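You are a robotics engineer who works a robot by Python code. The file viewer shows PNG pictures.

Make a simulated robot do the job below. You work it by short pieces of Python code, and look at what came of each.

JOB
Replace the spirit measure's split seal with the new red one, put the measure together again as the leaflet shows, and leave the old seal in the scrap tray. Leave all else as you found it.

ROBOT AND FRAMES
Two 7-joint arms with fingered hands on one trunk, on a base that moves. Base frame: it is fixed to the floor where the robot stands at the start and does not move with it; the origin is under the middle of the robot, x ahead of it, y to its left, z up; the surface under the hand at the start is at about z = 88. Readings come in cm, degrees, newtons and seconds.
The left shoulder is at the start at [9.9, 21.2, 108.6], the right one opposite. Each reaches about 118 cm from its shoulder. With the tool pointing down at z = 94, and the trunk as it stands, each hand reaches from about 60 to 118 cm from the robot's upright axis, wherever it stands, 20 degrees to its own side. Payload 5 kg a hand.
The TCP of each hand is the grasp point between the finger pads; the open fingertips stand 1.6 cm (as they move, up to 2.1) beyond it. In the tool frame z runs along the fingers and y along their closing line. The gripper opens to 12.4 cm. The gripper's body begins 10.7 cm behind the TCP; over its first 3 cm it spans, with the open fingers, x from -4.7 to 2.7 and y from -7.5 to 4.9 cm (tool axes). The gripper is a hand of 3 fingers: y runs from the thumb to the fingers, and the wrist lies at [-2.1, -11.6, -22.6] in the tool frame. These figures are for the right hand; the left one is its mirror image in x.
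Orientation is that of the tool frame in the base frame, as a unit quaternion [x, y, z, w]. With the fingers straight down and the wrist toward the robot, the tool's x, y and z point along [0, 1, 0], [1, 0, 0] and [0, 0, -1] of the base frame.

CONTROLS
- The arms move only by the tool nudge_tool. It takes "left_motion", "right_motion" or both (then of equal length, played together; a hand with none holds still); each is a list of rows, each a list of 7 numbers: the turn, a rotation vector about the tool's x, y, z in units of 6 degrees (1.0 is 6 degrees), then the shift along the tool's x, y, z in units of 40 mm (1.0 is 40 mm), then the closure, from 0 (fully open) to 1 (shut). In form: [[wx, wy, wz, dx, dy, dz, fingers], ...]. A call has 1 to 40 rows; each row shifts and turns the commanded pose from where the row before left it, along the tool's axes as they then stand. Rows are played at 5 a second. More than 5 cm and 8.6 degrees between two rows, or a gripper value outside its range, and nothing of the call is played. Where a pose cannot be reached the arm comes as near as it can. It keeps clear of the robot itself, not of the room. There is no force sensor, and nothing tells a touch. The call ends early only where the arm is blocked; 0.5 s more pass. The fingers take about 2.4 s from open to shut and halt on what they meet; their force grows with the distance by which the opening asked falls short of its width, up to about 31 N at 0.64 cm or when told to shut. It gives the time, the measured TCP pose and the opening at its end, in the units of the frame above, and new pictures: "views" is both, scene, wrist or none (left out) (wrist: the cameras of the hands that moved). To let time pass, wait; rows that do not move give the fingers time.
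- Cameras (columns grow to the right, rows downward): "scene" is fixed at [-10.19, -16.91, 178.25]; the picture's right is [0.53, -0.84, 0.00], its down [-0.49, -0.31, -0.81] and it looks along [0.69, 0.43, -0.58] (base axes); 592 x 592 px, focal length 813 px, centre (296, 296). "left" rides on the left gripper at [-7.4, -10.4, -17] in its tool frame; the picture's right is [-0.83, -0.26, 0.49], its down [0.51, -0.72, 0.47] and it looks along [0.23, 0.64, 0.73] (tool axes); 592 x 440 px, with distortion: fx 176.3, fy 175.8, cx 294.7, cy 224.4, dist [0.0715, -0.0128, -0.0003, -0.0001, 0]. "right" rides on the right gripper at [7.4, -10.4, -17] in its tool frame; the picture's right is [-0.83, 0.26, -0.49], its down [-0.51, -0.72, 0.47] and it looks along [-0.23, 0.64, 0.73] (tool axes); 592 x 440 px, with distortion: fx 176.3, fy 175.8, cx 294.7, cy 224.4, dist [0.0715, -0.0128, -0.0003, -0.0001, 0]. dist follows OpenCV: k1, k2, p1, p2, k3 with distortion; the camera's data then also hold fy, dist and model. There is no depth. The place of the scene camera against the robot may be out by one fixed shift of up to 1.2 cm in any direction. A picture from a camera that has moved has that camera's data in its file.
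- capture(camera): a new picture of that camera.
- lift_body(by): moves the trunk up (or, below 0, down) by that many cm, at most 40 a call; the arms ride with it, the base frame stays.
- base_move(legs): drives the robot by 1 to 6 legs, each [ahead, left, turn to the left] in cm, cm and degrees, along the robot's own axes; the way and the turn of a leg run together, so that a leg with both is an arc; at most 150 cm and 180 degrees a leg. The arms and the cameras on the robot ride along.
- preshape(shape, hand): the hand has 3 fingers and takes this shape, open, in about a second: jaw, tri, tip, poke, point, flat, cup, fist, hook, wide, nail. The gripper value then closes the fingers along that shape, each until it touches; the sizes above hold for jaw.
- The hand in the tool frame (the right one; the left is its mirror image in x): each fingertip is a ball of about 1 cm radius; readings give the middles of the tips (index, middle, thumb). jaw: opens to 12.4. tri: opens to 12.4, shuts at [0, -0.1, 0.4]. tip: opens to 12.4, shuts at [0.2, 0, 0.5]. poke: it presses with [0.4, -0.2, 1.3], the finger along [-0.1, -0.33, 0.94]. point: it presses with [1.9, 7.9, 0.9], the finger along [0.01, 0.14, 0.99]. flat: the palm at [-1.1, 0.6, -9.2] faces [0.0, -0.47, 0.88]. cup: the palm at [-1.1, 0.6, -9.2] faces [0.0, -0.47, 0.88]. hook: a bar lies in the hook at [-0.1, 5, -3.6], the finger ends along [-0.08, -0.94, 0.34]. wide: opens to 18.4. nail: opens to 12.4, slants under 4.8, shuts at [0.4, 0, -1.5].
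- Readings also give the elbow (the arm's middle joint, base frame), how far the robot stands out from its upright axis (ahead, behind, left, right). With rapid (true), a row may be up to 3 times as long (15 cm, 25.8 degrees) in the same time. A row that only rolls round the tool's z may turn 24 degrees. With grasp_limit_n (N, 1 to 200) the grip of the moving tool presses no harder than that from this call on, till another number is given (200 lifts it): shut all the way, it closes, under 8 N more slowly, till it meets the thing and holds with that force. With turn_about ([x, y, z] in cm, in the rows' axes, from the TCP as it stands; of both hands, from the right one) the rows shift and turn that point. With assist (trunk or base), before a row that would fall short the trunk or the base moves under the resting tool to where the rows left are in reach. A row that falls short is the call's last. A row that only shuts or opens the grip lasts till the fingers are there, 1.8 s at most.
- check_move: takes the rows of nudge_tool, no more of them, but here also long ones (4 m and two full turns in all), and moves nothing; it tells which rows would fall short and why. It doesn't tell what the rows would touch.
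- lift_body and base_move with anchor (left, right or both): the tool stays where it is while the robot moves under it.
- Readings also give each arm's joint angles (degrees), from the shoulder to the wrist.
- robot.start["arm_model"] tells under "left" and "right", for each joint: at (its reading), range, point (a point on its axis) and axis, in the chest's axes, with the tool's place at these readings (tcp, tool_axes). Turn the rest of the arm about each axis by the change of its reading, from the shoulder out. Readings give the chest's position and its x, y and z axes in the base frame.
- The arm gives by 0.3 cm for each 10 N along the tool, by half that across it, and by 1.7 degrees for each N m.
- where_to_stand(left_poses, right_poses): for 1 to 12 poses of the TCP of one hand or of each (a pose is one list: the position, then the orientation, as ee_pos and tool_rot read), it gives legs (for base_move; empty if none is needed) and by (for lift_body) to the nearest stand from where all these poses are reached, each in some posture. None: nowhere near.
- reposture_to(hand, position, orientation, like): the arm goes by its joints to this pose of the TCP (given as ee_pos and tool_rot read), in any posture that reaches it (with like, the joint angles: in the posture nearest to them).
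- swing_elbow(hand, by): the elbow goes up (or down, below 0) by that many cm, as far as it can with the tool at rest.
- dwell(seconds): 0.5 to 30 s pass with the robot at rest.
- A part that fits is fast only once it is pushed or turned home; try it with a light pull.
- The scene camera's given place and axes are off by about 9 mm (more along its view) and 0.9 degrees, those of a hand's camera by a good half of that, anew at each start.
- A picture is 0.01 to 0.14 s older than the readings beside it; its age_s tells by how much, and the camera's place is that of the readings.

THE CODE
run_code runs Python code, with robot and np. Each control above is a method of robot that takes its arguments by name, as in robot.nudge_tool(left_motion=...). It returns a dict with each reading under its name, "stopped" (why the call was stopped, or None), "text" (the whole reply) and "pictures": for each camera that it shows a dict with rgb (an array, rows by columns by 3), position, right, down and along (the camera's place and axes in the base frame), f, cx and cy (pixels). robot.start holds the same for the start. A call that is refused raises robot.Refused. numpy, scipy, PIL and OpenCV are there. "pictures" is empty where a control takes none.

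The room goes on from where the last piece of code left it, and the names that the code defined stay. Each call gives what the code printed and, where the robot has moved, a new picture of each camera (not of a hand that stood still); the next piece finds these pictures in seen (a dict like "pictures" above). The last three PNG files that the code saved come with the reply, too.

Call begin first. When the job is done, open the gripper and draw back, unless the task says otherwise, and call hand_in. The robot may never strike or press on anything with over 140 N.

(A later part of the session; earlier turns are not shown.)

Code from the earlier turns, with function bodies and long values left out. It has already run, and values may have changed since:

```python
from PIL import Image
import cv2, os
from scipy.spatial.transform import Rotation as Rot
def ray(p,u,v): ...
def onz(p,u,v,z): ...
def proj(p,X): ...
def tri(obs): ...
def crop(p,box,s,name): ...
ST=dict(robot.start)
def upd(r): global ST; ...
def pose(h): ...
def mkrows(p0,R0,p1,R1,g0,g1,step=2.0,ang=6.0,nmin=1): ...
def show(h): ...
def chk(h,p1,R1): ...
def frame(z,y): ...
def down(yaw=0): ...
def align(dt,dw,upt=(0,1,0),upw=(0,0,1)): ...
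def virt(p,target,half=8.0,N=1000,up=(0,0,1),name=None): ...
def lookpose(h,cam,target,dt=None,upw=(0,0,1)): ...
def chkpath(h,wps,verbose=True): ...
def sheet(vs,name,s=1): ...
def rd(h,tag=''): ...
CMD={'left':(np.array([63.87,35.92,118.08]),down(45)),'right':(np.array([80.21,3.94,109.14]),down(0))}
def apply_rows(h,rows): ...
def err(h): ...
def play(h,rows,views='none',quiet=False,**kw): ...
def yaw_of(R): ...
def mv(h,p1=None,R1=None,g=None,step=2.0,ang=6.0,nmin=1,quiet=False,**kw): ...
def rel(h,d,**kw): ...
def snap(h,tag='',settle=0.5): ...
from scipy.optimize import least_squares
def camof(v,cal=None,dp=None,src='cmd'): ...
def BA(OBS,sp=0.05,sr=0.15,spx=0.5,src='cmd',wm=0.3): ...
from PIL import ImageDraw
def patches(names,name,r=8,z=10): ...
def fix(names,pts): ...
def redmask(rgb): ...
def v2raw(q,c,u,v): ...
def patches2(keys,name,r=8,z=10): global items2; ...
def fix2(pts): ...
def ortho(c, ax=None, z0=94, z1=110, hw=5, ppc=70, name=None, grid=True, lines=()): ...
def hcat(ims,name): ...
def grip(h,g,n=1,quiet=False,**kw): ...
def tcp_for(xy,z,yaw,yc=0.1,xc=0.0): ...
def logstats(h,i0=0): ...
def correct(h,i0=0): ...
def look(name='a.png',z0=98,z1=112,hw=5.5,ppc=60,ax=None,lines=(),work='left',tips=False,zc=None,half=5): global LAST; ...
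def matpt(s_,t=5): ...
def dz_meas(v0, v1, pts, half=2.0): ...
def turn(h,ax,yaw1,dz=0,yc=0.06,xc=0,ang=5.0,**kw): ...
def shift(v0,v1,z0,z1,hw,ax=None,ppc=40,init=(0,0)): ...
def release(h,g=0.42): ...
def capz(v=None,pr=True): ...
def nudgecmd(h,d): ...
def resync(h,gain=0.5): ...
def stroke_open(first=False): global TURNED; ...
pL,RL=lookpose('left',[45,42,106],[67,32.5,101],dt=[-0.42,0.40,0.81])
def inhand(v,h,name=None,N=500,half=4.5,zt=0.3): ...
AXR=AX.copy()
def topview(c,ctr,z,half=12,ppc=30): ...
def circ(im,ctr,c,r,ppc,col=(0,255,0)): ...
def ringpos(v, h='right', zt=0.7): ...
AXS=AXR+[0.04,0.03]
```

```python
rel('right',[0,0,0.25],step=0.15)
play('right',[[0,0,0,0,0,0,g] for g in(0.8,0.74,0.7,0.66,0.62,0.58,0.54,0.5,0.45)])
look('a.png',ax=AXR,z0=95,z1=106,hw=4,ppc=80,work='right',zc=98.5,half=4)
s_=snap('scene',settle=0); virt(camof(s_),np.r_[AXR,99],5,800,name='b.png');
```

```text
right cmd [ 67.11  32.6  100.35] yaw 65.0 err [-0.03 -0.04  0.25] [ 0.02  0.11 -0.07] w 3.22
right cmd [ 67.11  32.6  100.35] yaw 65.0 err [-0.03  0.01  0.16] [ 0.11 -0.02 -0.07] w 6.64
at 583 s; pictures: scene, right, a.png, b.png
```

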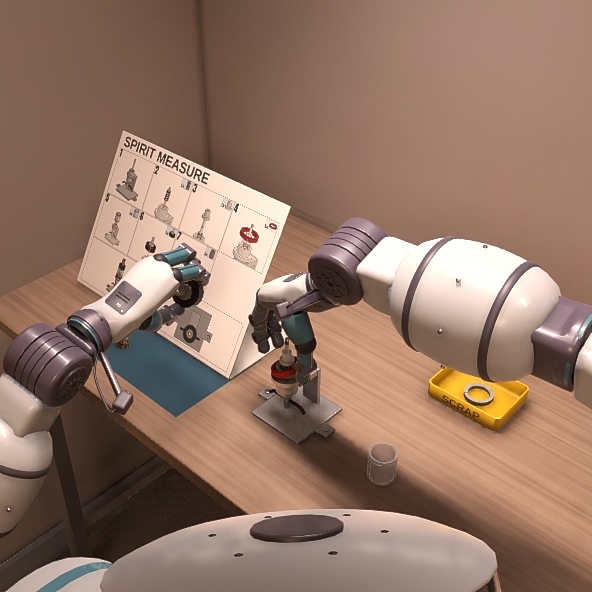

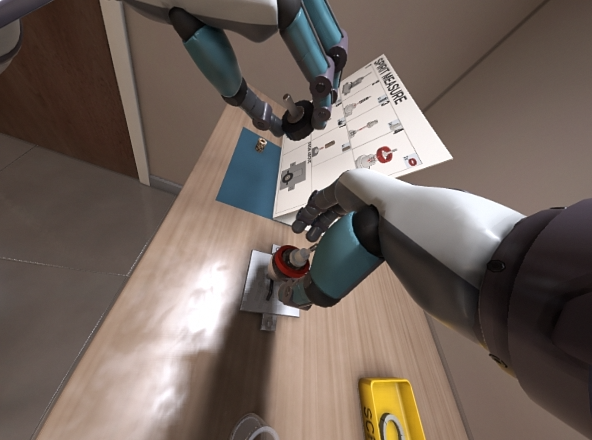

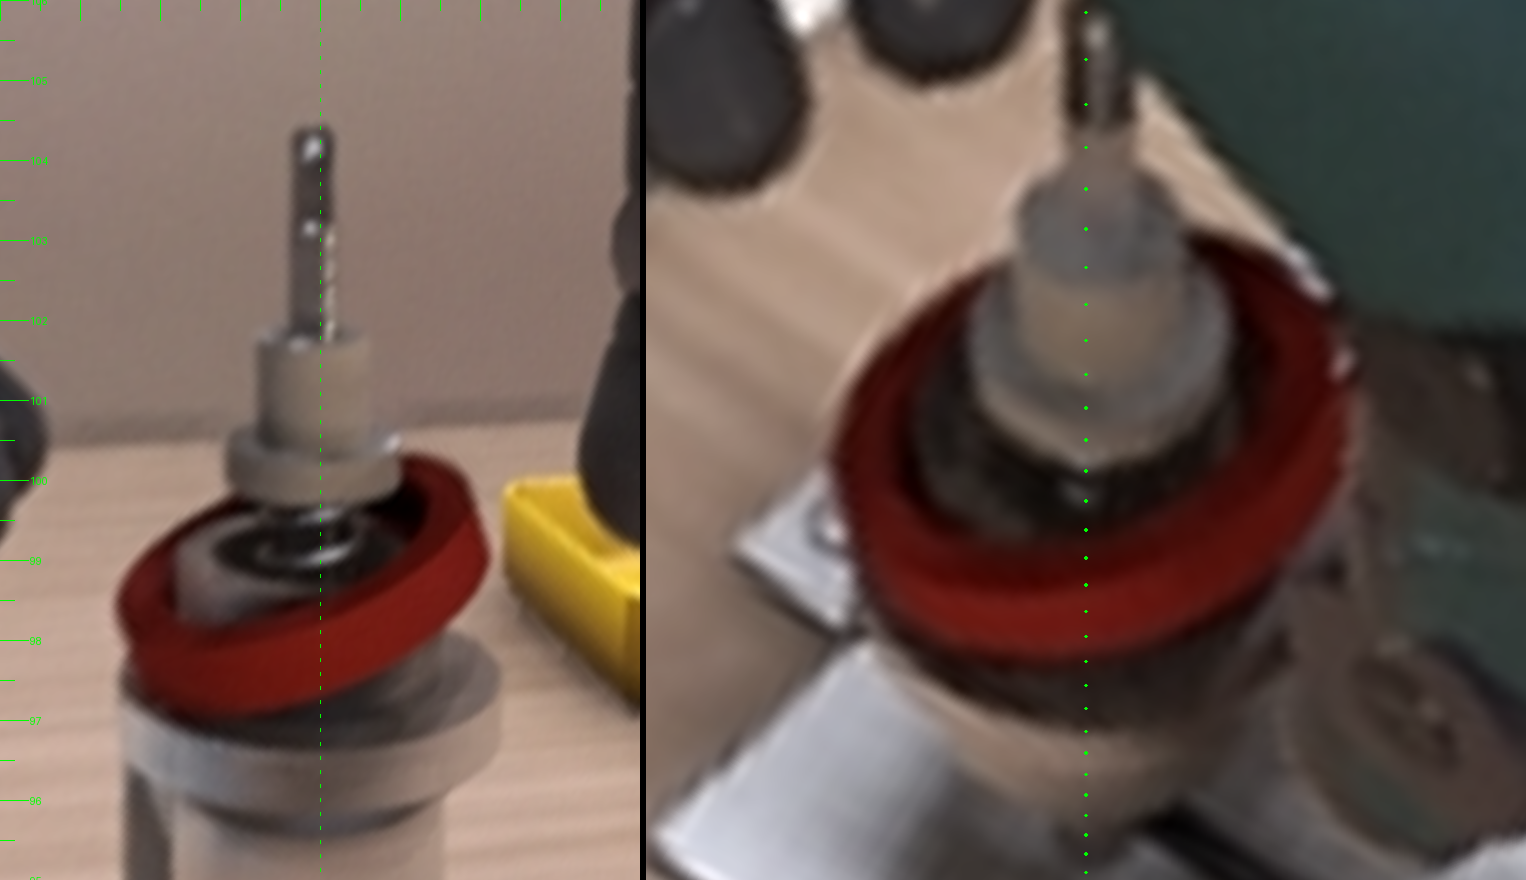

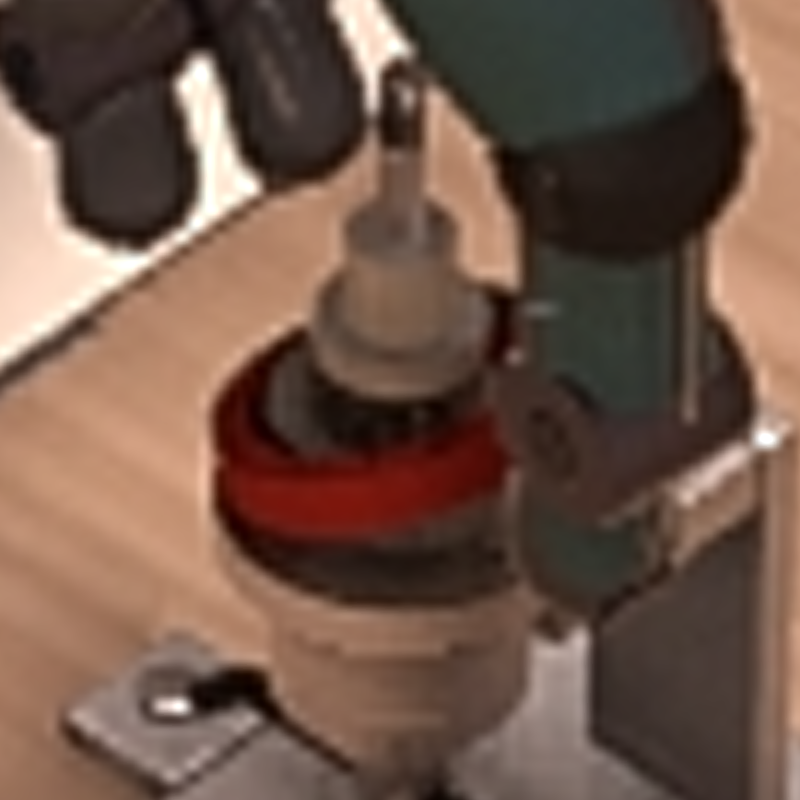

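```python
TV=dict(LAST); TV['scene']=s_
def ringpts(c,tilt,az,r,hz,n=90):
    nrm=np.array([np.sin(np.radians(tilt))*np.cos(np.radians(az)),np.sin(np.radians(tilt))*np.sin(np.radians(az)),np.cos(np.radians(tilt))])
    e1=np.cross(nrm,[1,0,0]);e1/=np.linalg.norm(e1);e2=np.cross(nrm,e1);t=np.linspace(0,2*np.pi,n,endpoint=False)
    return np.array(c)+hz*nrm+r*(np.cos(t)[:,None]*e1+np.sin(t)[:,None]*e2)
QS={k:virt(camof(TV[k]),np.r_[AXR,98.7],3.5,560) for k in('left','right','scene')}
# outer silhouette points picked on the enlarged pictures come from the red mask's hull
def hullpts(q,thr=0.42):
    a=q['rgb'].astype(float);m=((a[...,0]-np.maximum(a[...,1],a[...,2]))/(a[...,0]+10)>thr).astype(np.uint8)
    m=cv2.morphologyEx(m,cv2.MORPH_OPEN,np.ones((5,5),np.uint8))
    ys,xs=np.nonzero(m);H=cv2.convexHull(np.c_[xs,ys].astype(np.int32))[:,0];return H.astype(float)
HP={k:hullpts(q) for k,q in QS.items()}
def res(x):
    out=[]
    for i,k in enumerate(('left','right')):
        Pm=np.vstack([proj(QS[k],ringpts(x[:3],x[3],x[4],2.33,hz)) for hz in(-.4,.4)]).astype(np.float32)
        if k=='left': Pm=Pm+np.array([-0.11*80,0],np.float32)
        else: Pm=Pm+np.array([0.12*80,0],np.float32)
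        H=cv2.convexHull(Pm)
        out+=[cv2.pointPolygonTest(H,(float(a),float(b)),True) for a,b in HP[k]]
    return np.array(out)
sol=least_squares(res,[66.95,32.65,98.7,21,120],diff_step=1e-3,x_scale=[.1,.1,.1,2,5],loss='soft_l1',f_scale=2); RT=sol.x; print(RT,np.abs(sol.fun).mean())
ims=[]
for k,q in QS.items():
    im=Image.fromarray(q['rgb']);d=ImageDraw.Draw(im);off={'left':-8.8,'right':9.6,'scene':0}[k]
    for r_,hz in((2.33,-.4),(2.33,.4),(1.77,.4)):
        for a,b in proj(q,ringpts(RT[:3],RT[3],RT[4],r_,hz)): d.ellipse([a+off-1,b-1,a+off+1,b+1],fill=(0,255,255))
    ims.append(im)
hcat(ims,'a.png')
```

```text
[66.95 32.59 98.76 18.3  90.84] 6.520928303650749
at 583 s; pictures: a.png
```

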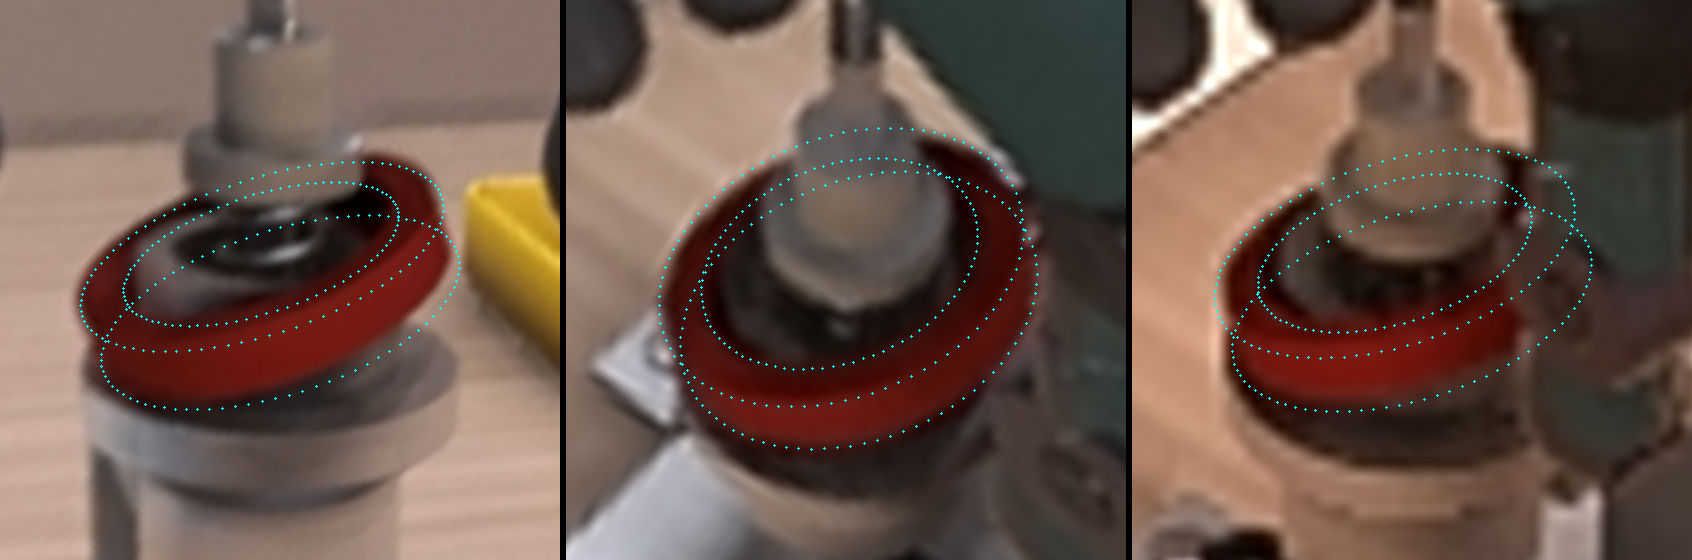

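```python
OFF={'left':-8.8,'right':9.6,'scene':0}
def sil(x,k):
    Pm=np.vstack([proj(QS[k],ringpts(x[:3],x[3],x[4],2.33,hz,180)) for hz in(-.4,.4)]); Pm[:,0]+=OFF[k]
    from scipy.spatial import ConvexHull
    return ConvexHull(Pm).equations
def edgepts(k,x):
    a=cv2.GaussianBlur(QS[k]['rgb'].astype(np.float32),(0,0),1.5); c=proj(QS[k],x[:3])[0]+[OFF[k],0];E=sil(x,k);pts=[]
    for t in np.radians(np.arange(0,360,8)):
        dv=np.array([np.cos(t),np.sin(t)]);den=E[:,:2]@dv; r0=np.min((-(E[:,:2]@c+E[:,2])/den)[den>1e-6])
        rs=np.arange(r0-28,r0+28,1.0);Pp=c+rs[:,None]*dv
        if Pp.min()<0 or Pp.max()>559: continue
        col=cv2.remap(a,Pp[None,:,0].astype(np.float32),Pp[None,:,1].astype(np.float32),cv2.INTER_LINEAR)[0]
        red=(col[:,0]-col[:,1])/(col[:,0]+10)
        if red[:6].mean()<0.5 or red[-5:].mean()>0.35 or col[-5:,1].mean()<45: continue
        g=col[:,1];lv=(g[:6].mean()+g[-8:].mean())/2; i=np.argmax(g>lv); pts.append(Pp[i])
    return np.array(pts)
x=np.array([66.95,32.65,98.72,21,110.])
for it in range(3):
    EP={k:edgepts(k,x) for k in('left','right')}
    x=least_squares(lambda x:np.concatenate([(EP[k]@sil(x,k)[:,:2].T+sil(x,k)[:,2]).max(1) for k in EP]),x,x_scale=[.1,.1,.1,2,5],loss='soft_l1',f_scale=2).x
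    print(x,{k:len(v) for k,v in EP.items()})
RT=x;ims=[]
for k,q in QS.items():
    im=Image.fromarray(q['rgb']);d=ImageDraw.Draw(im);off=OFF[k]
    for r_,hz in((2.33,-.4),(2.33,.4),(1.77,.4)):
        for a,b in proj(q,ringpts(RT[:3],RT[3],RT[4],r_,hz)): d.ellipse([a+off-1,b-1,a+off+1,b+1],fill=(0,255,255))
    for a,b in EP.get(k,[]): d.ellipse([a-2,b-2,a+2,b+2],fill=(255,255,0))
    ims.append(im)
hcat(ims,'a.png')
```

```text
[ 66.84  32.61  98.57  21.6  122.28] {'left': 15, 'right': 25}
[ 66.83  32.61  98.61  24.53 129.38] {'left': 13, 'right': 26}
[ 66.87  32.61  98.59  21.83 121.14] {'left': 14, 'right': 24}
at 583 s; pictures: a.png
```

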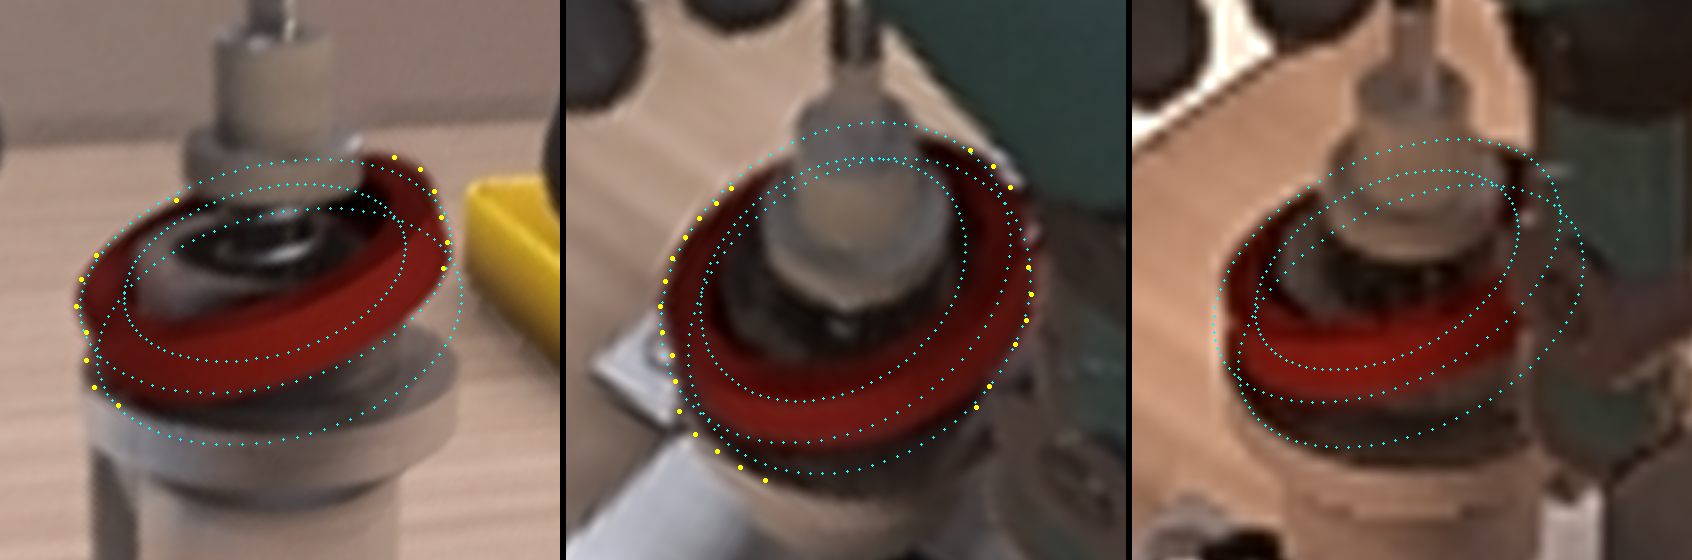

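```python
EP={'left':np.array([(76,305),(81,279),(96,255),(140,220),(177,201),(372,151),(395,157),(420,170),(434,191),(442,217),(449,243),(444,270),(420,305),(385,337),(340,367),(290,389),(240,403),(190,408),(140,400),(105,378),(87,335)],float),
'right':np.array([(94,306),(97,281),(106,258),(119,237),(133,218),(150,203),(165,188),(200,165),(360,138),(404,151),(427,166),(444,187),(466,235),(462,270),(455,310),(430,355),(385,402),(335,433),(280,449),(220,446),(165,420),(125,380),(100,335)],float)}
sol=least_squares(lambda x:np.concatenate([(EP[k]@sil(x,k)[:,:2].T+sil(x,k)[:,2]).max(1) for k in EP]),[66.95,32.6,98.76,20,95.],x_scale=[.1,.1,.1,2,5],loss='soft_l1',f_scale=2)
RT=sol.x;print(RT,np.abs(sol.fun).mean());ims=[]
for k,q in QS.items():
    im=Image.fromarray(q['rgb']);d=ImageDraw.Draw(im);off=OFF[k]
    for r_,hz in((2.33,-.4),(2.33,.4),(1.77,.4)):
        for a,b in proj(q,ringpts(RT[:3],RT[3],RT[4],r_,hz)): d.ellipse([a+off-1,b-1,a+off+1,b+1],fill=(0,255,255))
    ims.append(im)
hcat(ims,'a.png')
```

```text
[67.01 32.64 98.81 21.25 89.53] 3.8672168861804836
at 583 s; pictures: a.png
```

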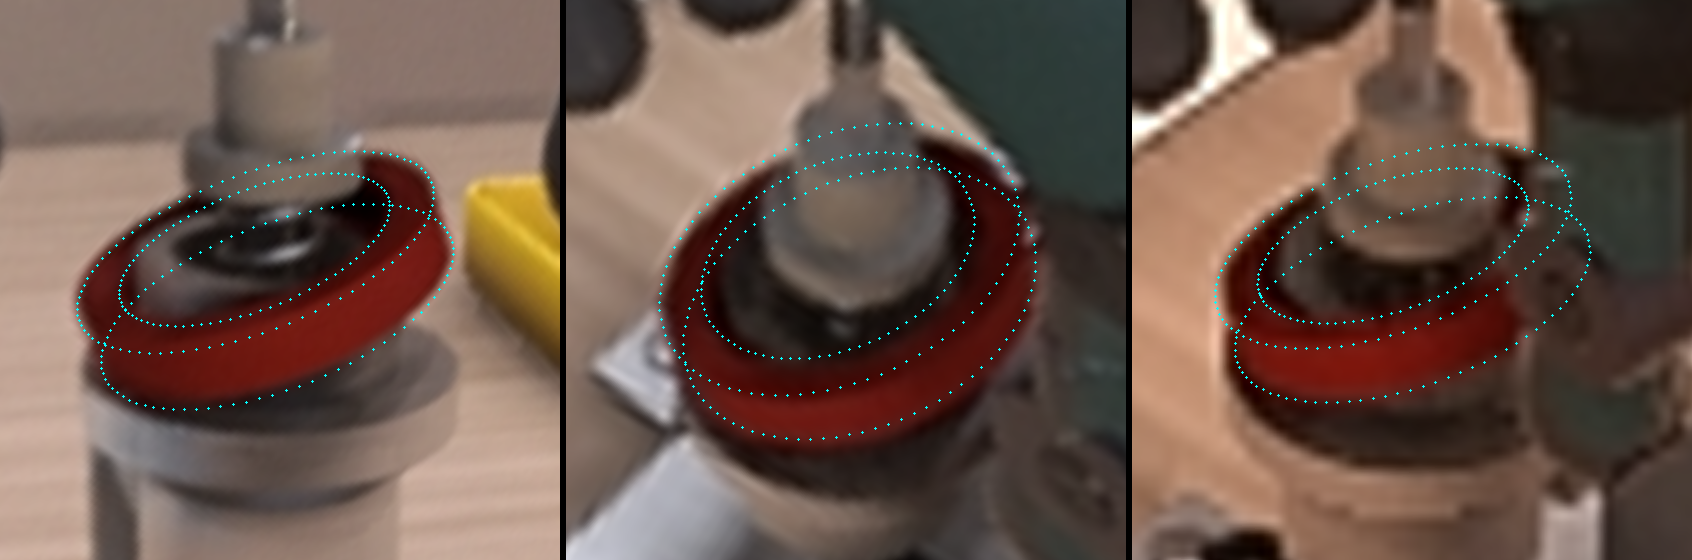

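```python
pL2,RL2=lookpose('left',[44.5,44,106],[67,32.5,101],dt=[-0.46,0.38,0.80]); print(pL2,pL)
def tiltpose(c,tilt,az=90,yaw=90,off=(0,-0.08,0.62)):
    # pose of the tool whose point `off` lies at c, tilted so that the side toward az is low
    axis=np.array([-np.sin(np.radians(az)),np.cos(np.radians(az)),0])
    R=Rot.from_rotvec(np.radians(tilt)*axis)*down(yaw)
    return np.array(c,float)-R.apply(off),R
pT,RTl=tiltpose(RT[:3],21); print(pT,RTl.apply([0,0,1]))
chkpath('left',[(pL2,RL2)]); chkpath('right',[(tcp_for(AXR,101.5,90,0)),(pT+[0,0,2],RTl),(pT,RTl)])
```

```text
[ 64.59  50.45 108.55] [ 64.98  49.05 107.69]
[67.01 32.94 99.36] [-0.   -0.36 -0.93]
every row is in reach
left fingertips at the last pose, as now bent (base frame): [[66.1, 48.8, 110.2], [66.2, 51.1, 110.9], [63.2, 51.4, 105.8]]
every row is in reach
right fingertips at the last pose, as now bent (base frame): [[65.8, 36.8, 97.3], [68.3, 36.8, 97.3], [67.1, 28.6, 100.6]]
at 583 s; pictures: scene
```

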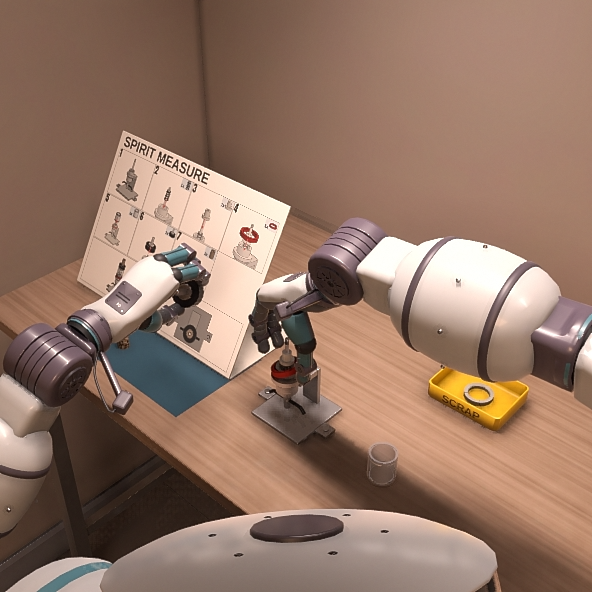

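```python
mv('left',pL2+[-0.5,1.5,0],RL2,ang=3,step=1)
nudgecmd('right',[-0.05,0.11,0.12])
mv('right',*tcp_for(AXR,101.5,65,0),step=0.5)
mv('right',*tcp_for(AXR,101.5,90,0),ang=5)
OFFR=(0,-0.08,0.55)
pT,RTl=tiltpose(RT[:3],21,off=OFFR)
mv('right',pT+[0,0,1.8],RTl,ang=3)
mv('right',pT,RTl,step=0.3); show('right')
look('a.png',ax=AXR,z0=94,z1=107,hw=6,ppc=65,work='right',zc=98.7,half=5,tips=True)
```

```text
left cmd [ 64.09  51.95 108.55] yaw -27.1 err [ 0.02 -0.    0.03] [-0.24  0.15 -0.11] w 3.38
right cmd [ 67.05  32.52 101.5 ] yaw 65.0 err [-0.12  0.08  0.09] [ 0.11 -0.02 -0.07] w 6.65
right cmd [ 67.05  32.52 101.5 ] yaw 90.0 err [-0.02 -0.08 -0.03] [-0.   -0.34  0.23] w 6.65
right cmd [ 67.01  32.91 101.1 ] yaw 90.0 err [ 0.01 -0.04  0.  ] [-0.09 -0.07  0.25] w 6.65
right cmd [67.01 32.91 99.3 ] yaw 90.0 err [-0.11  0.04 -0.08] [-0.09 -0.18  0.27] w 6.65
right pos [66.9  32.95 99.22] z [ 0.01 -0.36 -0.93] y [-0.    0.93 -0.36] w 6.65 J [142.6, -7.0, -91.9, 69.1, 110.4, -76.6, -14.4] el [54.91, -12.02, 121.66] stop None
at 591 s; pictures: scene, right, left, a.png
```

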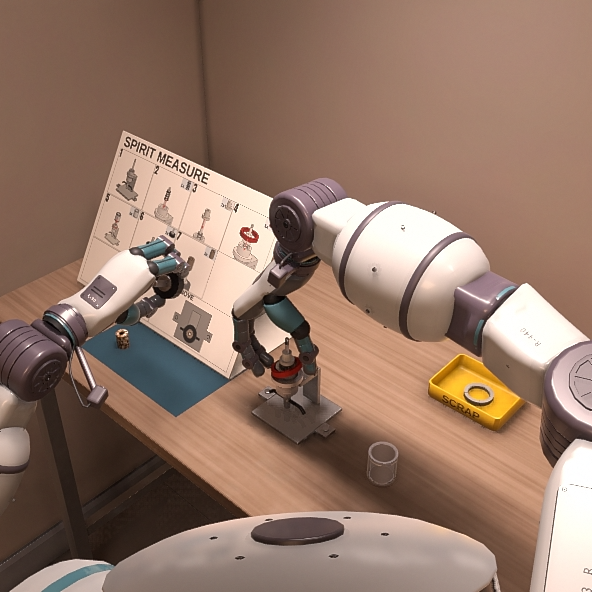

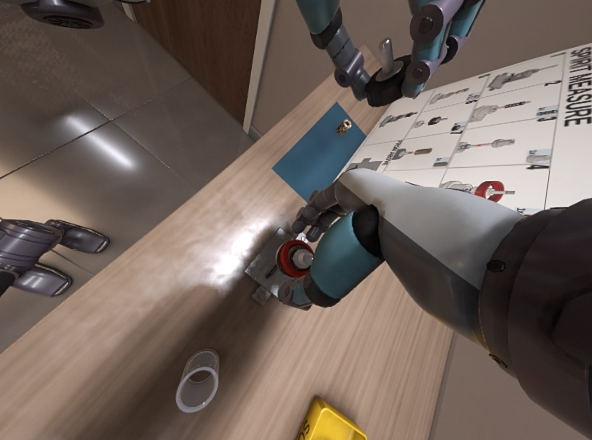

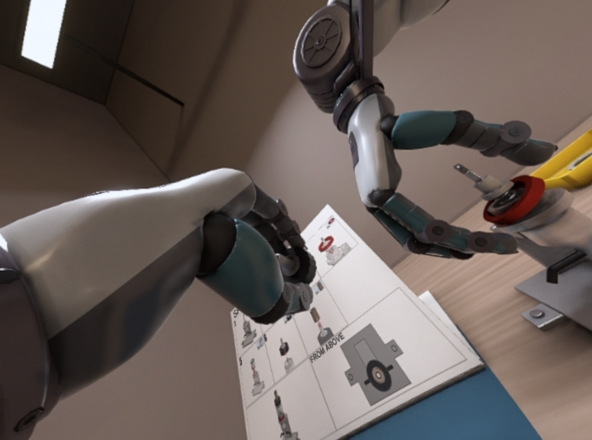

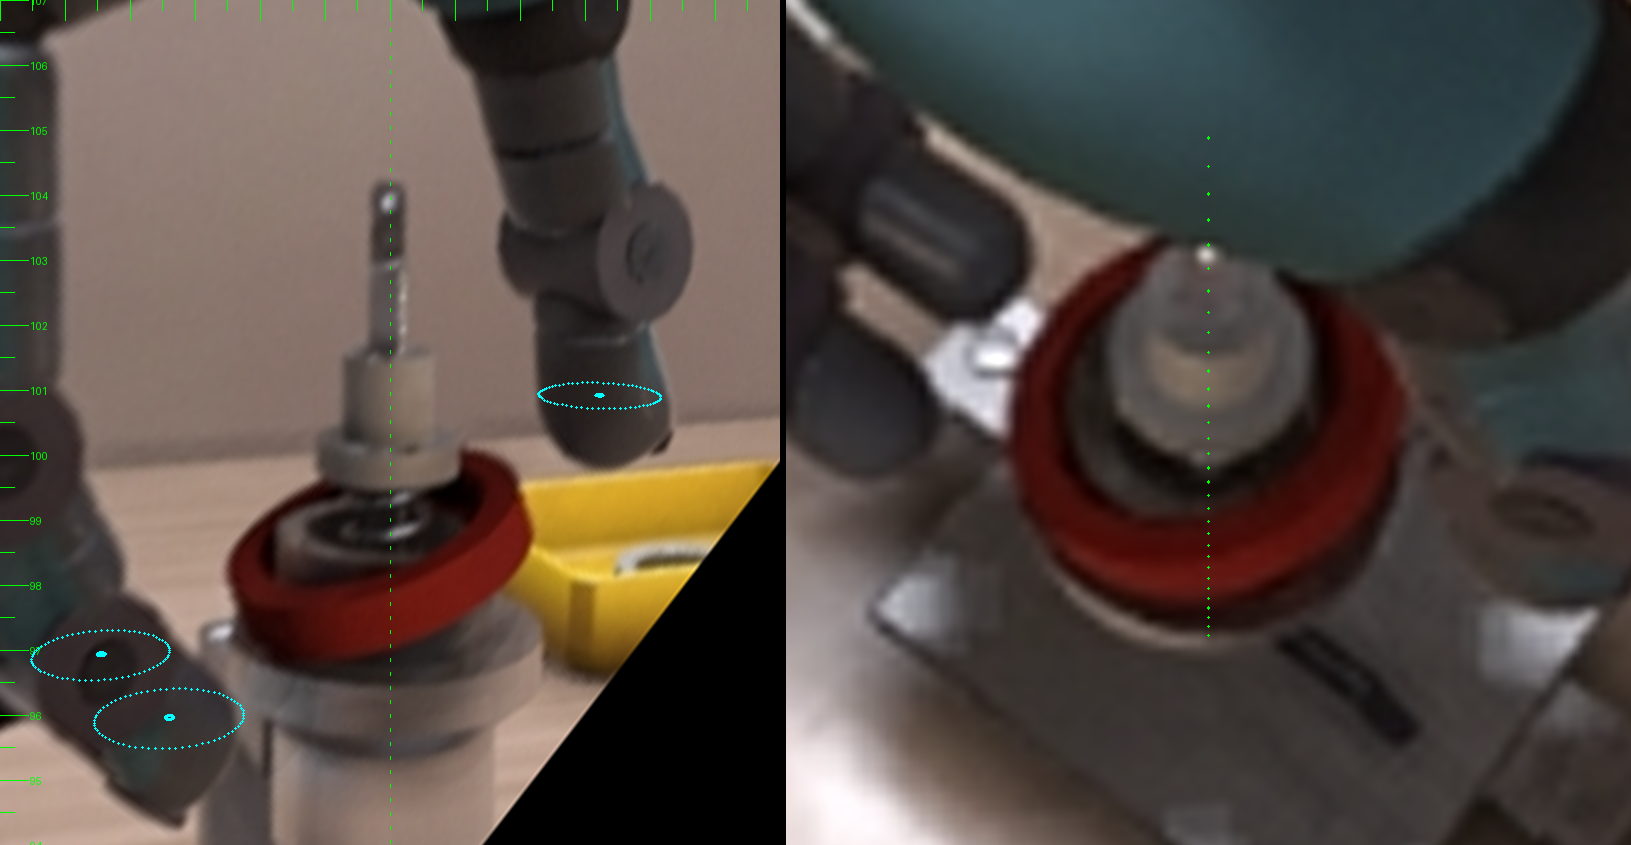

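```python
rel('right',[0.03,0.03,0.1],step=0.2)
grip('right',0.55,2); grip('right',1.0,1,grasp_limit_n=7); upd(robot.dwell(seconds=1.0)); print(ST['right_fingertips'],ST['right_gripper_width'])
look('a.png',ax=AXR,z0=94,z1=107,hw=6,ppc=65,work='right',zc=98.7,half=5)
```

```text
right cmd [67.04 32.94 99.4 ] yaw 90.0 err [-0.03 -0.07 -0.05] [-0.09 -0.18  0.27] w 6.65
right g 0.55 w 5.52 tips [[1.3, 3.71, 0.36], [-1.36, 3.69, 0.5], [0.03, -3.83, 0.32]] err [-0.04 -0.05 -0.07] [-0.09 -0.18  0.27]
right g 1.0 w 4.04 tips [[1.21, 2.85, 0.5], [-1.31, 2.87, 0.53], [0.0, -3.19, 0.25]] err [ 0.01 -0.02 -0.08] [ 0.02 -0.09  0.13]
[[1.21, 2.85, 0.5], [-1.31, 2.87, 0.53], [0.0, -3.19, 0.25]] 4.04
at 596 s; pictures: scene, right, a.png
```

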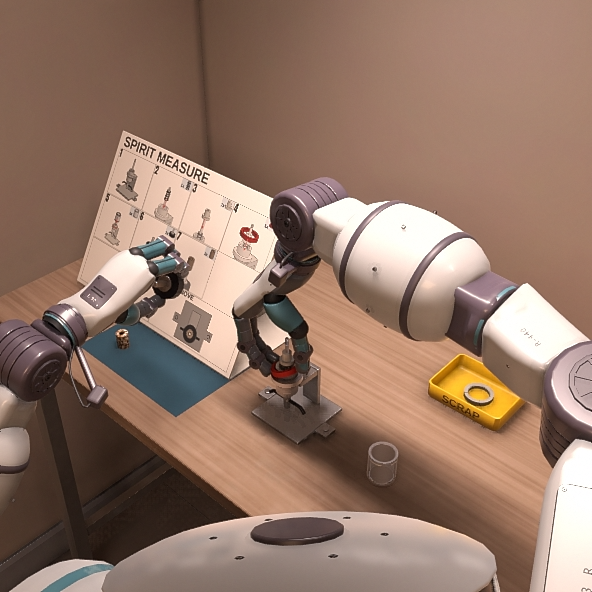

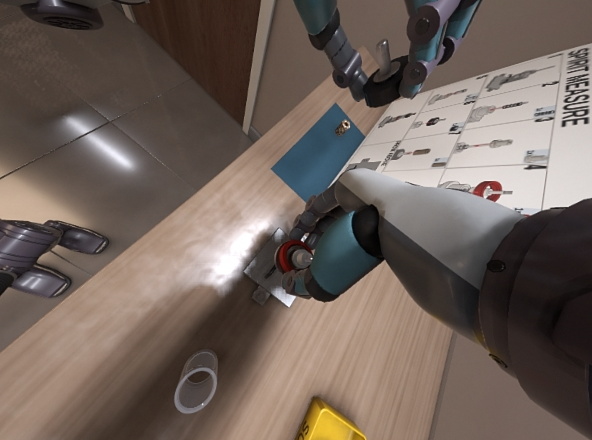

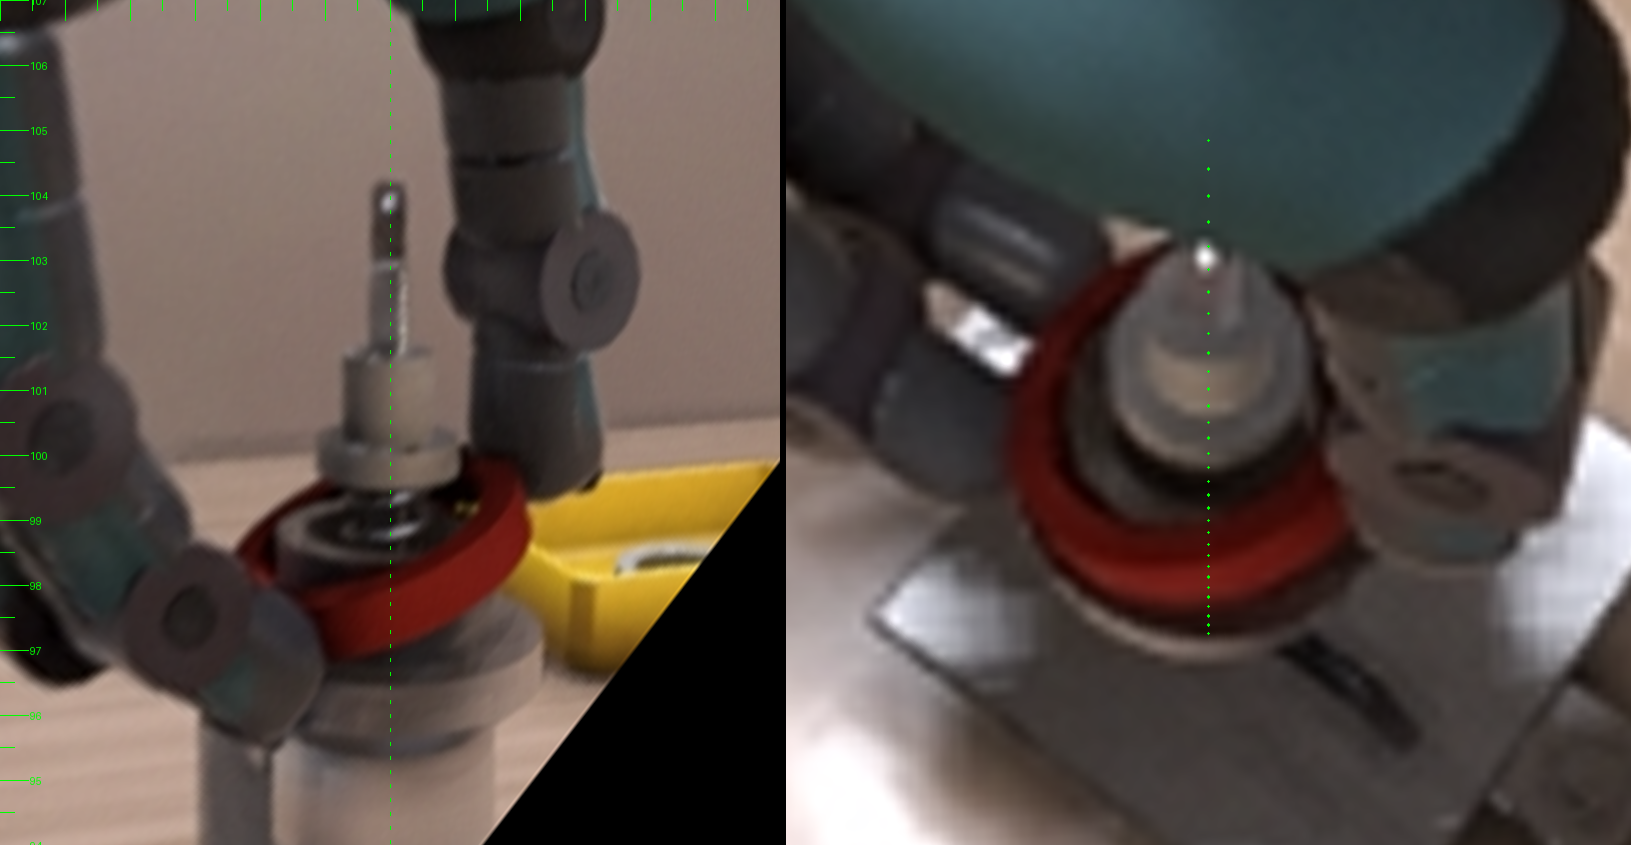

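```python
grip('right',1.0,1,grasp_limit_n=10)
OFFR=CMD['right'][1].inv().apply(RT[:3]-CMD['right'][0]); print(OFFR)
def ringto(c,tilt,n=4):
    p,R=tiltpose(c,tilt,off=OFFR); return mv('right',p,R,step=0.12,ang=1.5,nmin=n)
ringto([67.03,32.58,99.1],14)
look('a.png',ax=AXR,z0=95,z1=105,hw=4.5,ppc=80,work='right',zc=98.7,half=4)
ringto([67.04,32.52,99.3],8)
look('b.png',ax=AXR,z0=95,z1=105,hw=4.5,ppc=80,work='right',zc=98.7,half=4); print(ST['right_fingertips'])
```

```text
right g 1.0 w 3.9 tips [[1.25, 2.78, 0.47], [-1.31, 2.87, 0.53], [0.05, -3.16, 0.32]] err [ 0.03 -0.02 -0.07] [ 0.15 -0.11  0.02]
[ 0.03 -0.07  0.65]
right cmd [67.06 32.81 99.72] yaw 90.0 err [ 0.   -0.03  0.02] [0.11 0.13 0.1 ] w 3.86
right cmd [67.07 32.68 99.94] yaw 90.0 err [ 0.01 -0.11 -0.02] [-0.02 -0.11  0.12] w 3.91
[[1.15, 2.77, 0.5], [-1.34, 2.84, 0.42], [0.1, -3.09, 0.26]]
at 600 s; pictures: scene, right, a.png, b.png
```

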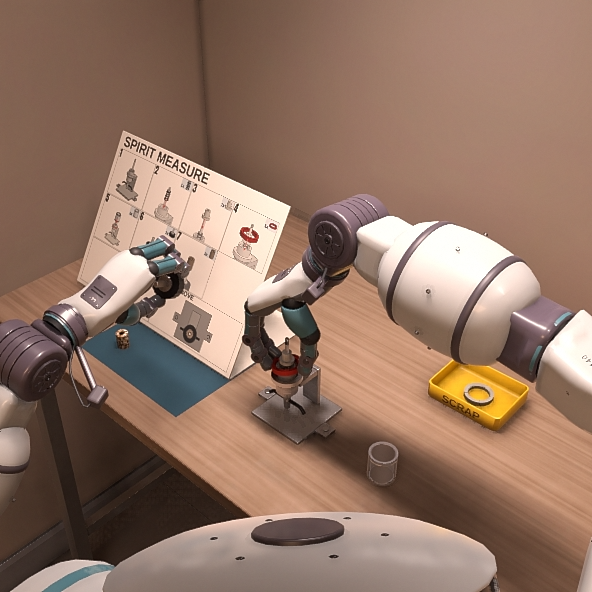

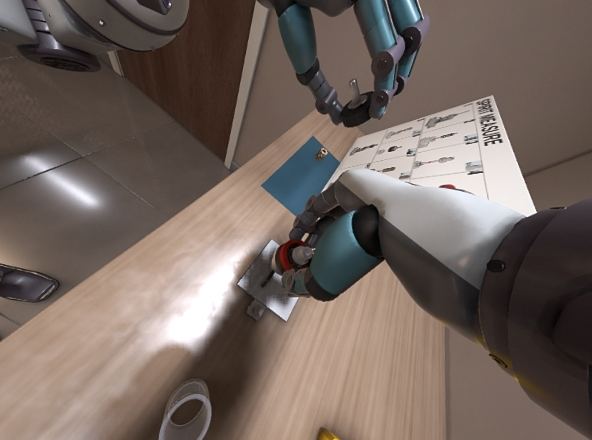

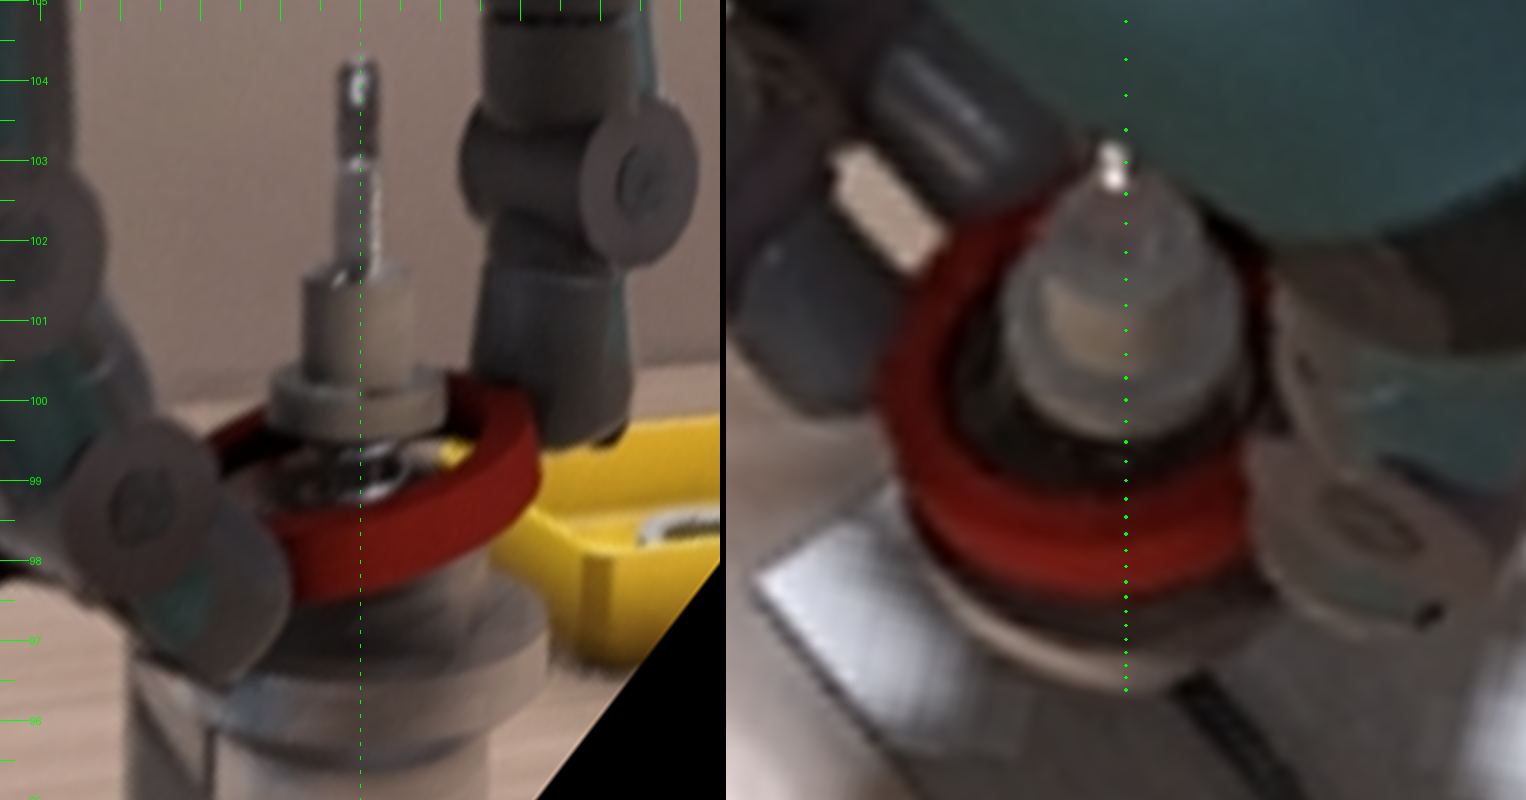

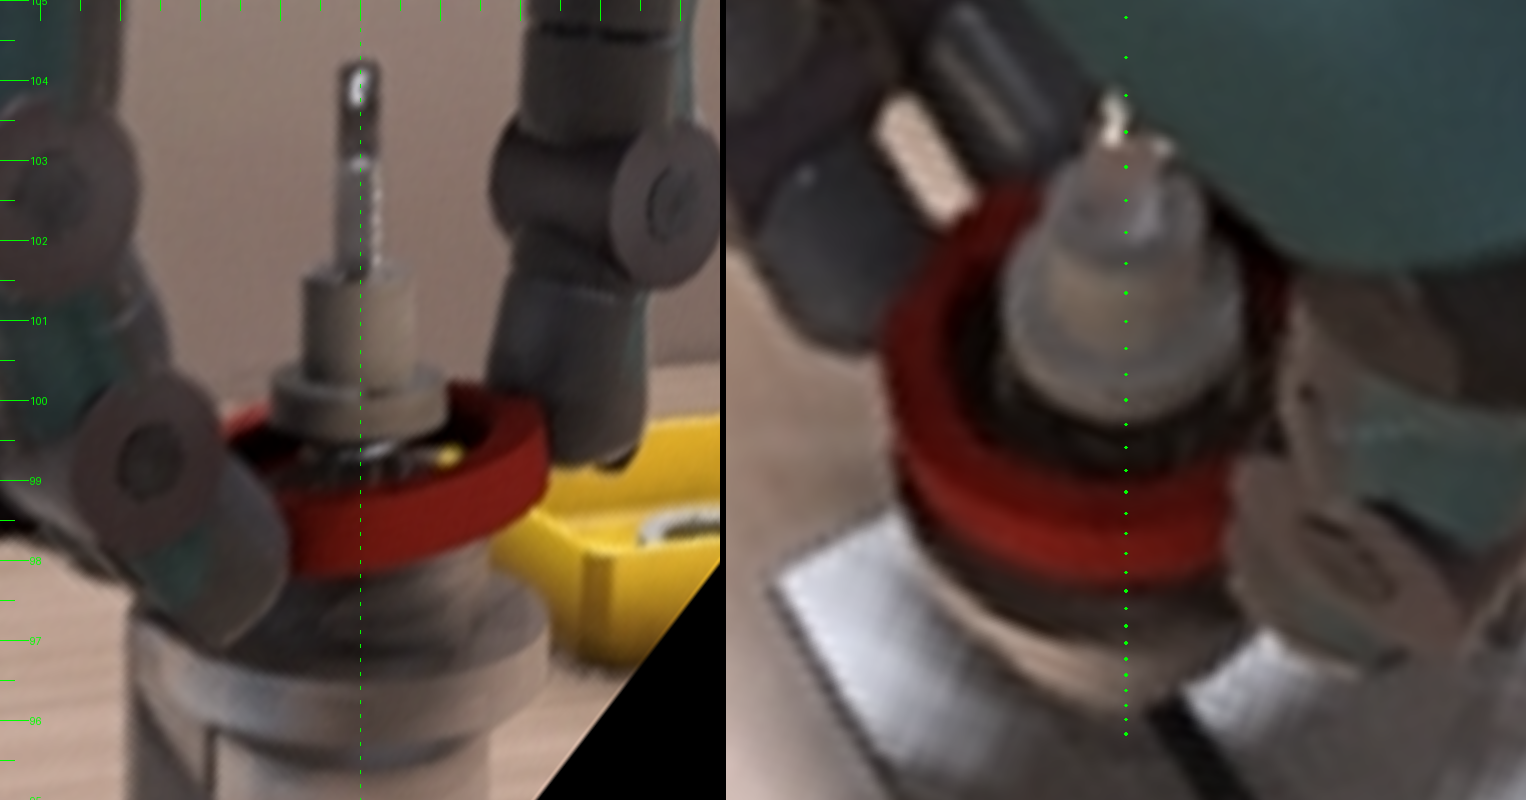

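```python
ringto([67.04,32.51,99.0],3)
look('a.png',ax=AXR,z0=95,z1=105,hw=4.5,ppc=80,work='right',zc=98.7,half=4); print(ST['right_fingertips'])
```

```text
right cmd [67.07 32.62 99.65] yaw 90.0 err [-0.02 -0.06  0.  ] [ 0.02 -0.11  0.12] w 3.93
[[1.15, 2.77, 0.5], [-1.34, 2.84, 0.42], [0.1, -3.09, 0.26]]
at 602 s; pictures: scene, right, a.png
```

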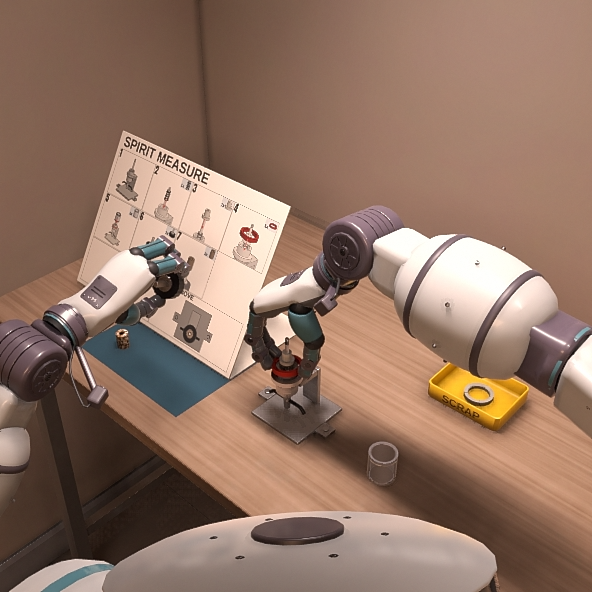

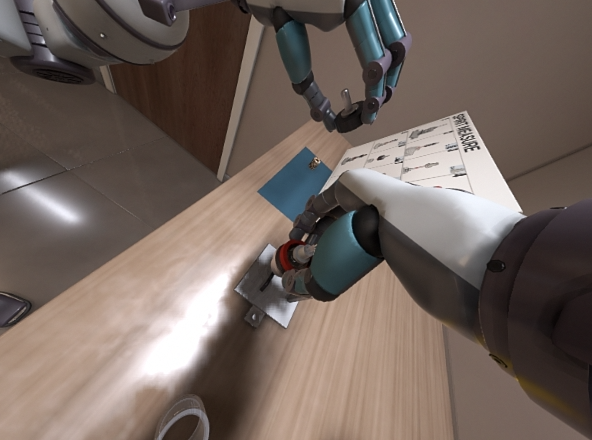

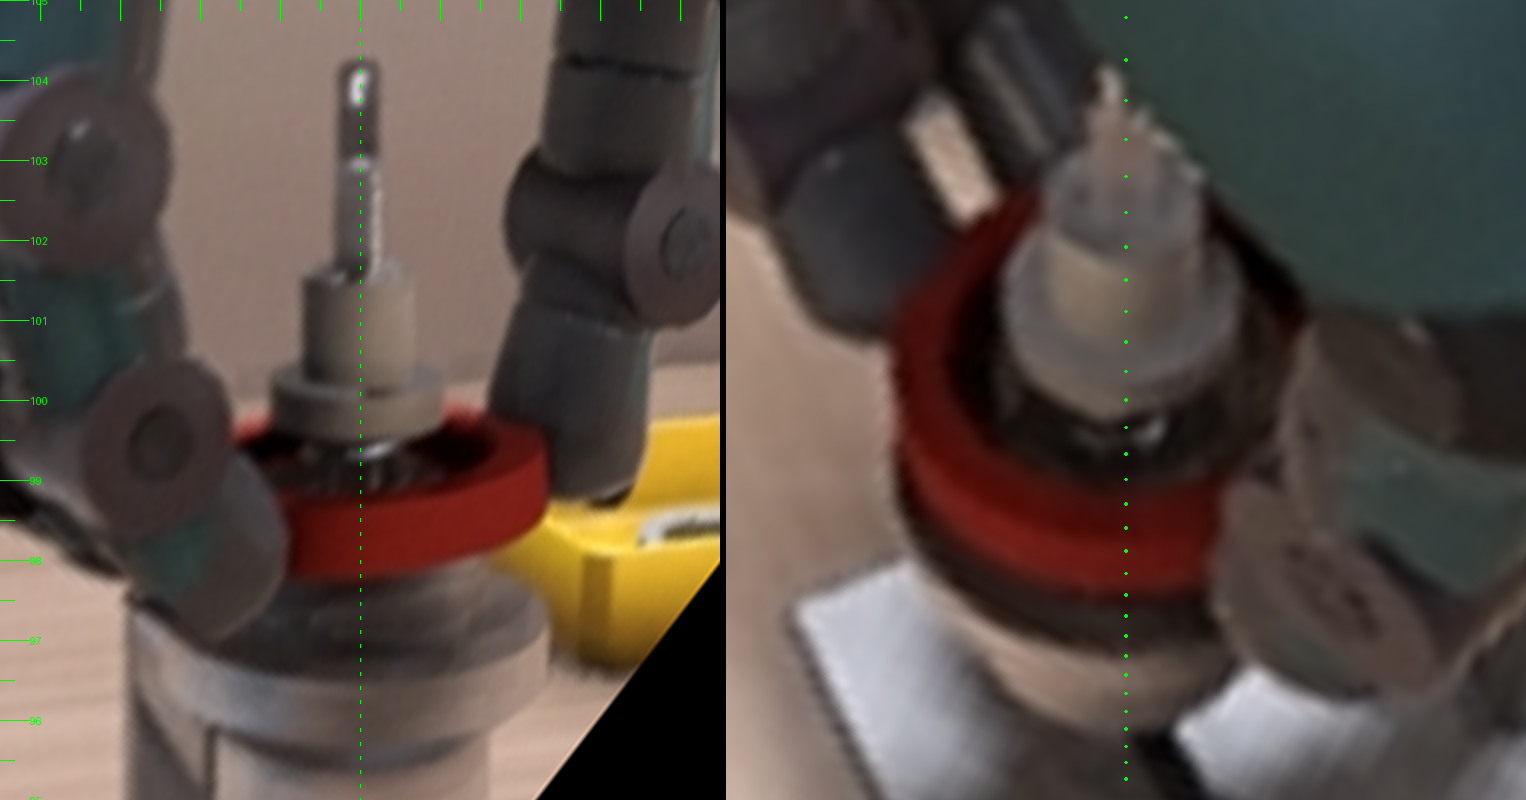

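```python
ringto([67.04,32.51,98.55],0)
look('a.png',ax=AXR,z0=95,z1=105,hw=4.5,ppc=80,work='right',zc=98.7,half=4); print(ST['right_fingertips'])
if err('right')[0][2]<0.25:
    ringto([67.04,32.51,98.0],0)
    look('b.png',ax=AXR,z0=95,z1=105,hw=4.5,ppc=80,work='right',zc=98.7,half=4); print(ST['right_fingertips'])
```

```text
right cmd [67.07 32.58 99.2 ] yaw 90.0 err [-0.08 -0.14 -0.07] [-0.11  0.    0.23] w 3.88
[[1.36, 2.75, 0.49], [-1.34, 2.84, 0.42], [-0.09, -3.13, 0.33]]
right cmd [67.07 32.58 98.65] yaw 90.0 err [-0.06  0.1  -0.07] [-0.11  0.    0.23] w 3.88
[[1.36, 2.75, 0.49], [-1.34, 2.84, 0.42], [0.0, -3.09, 0.34]]
at 605 s; pictures: scene, right, a.png, b.png
```

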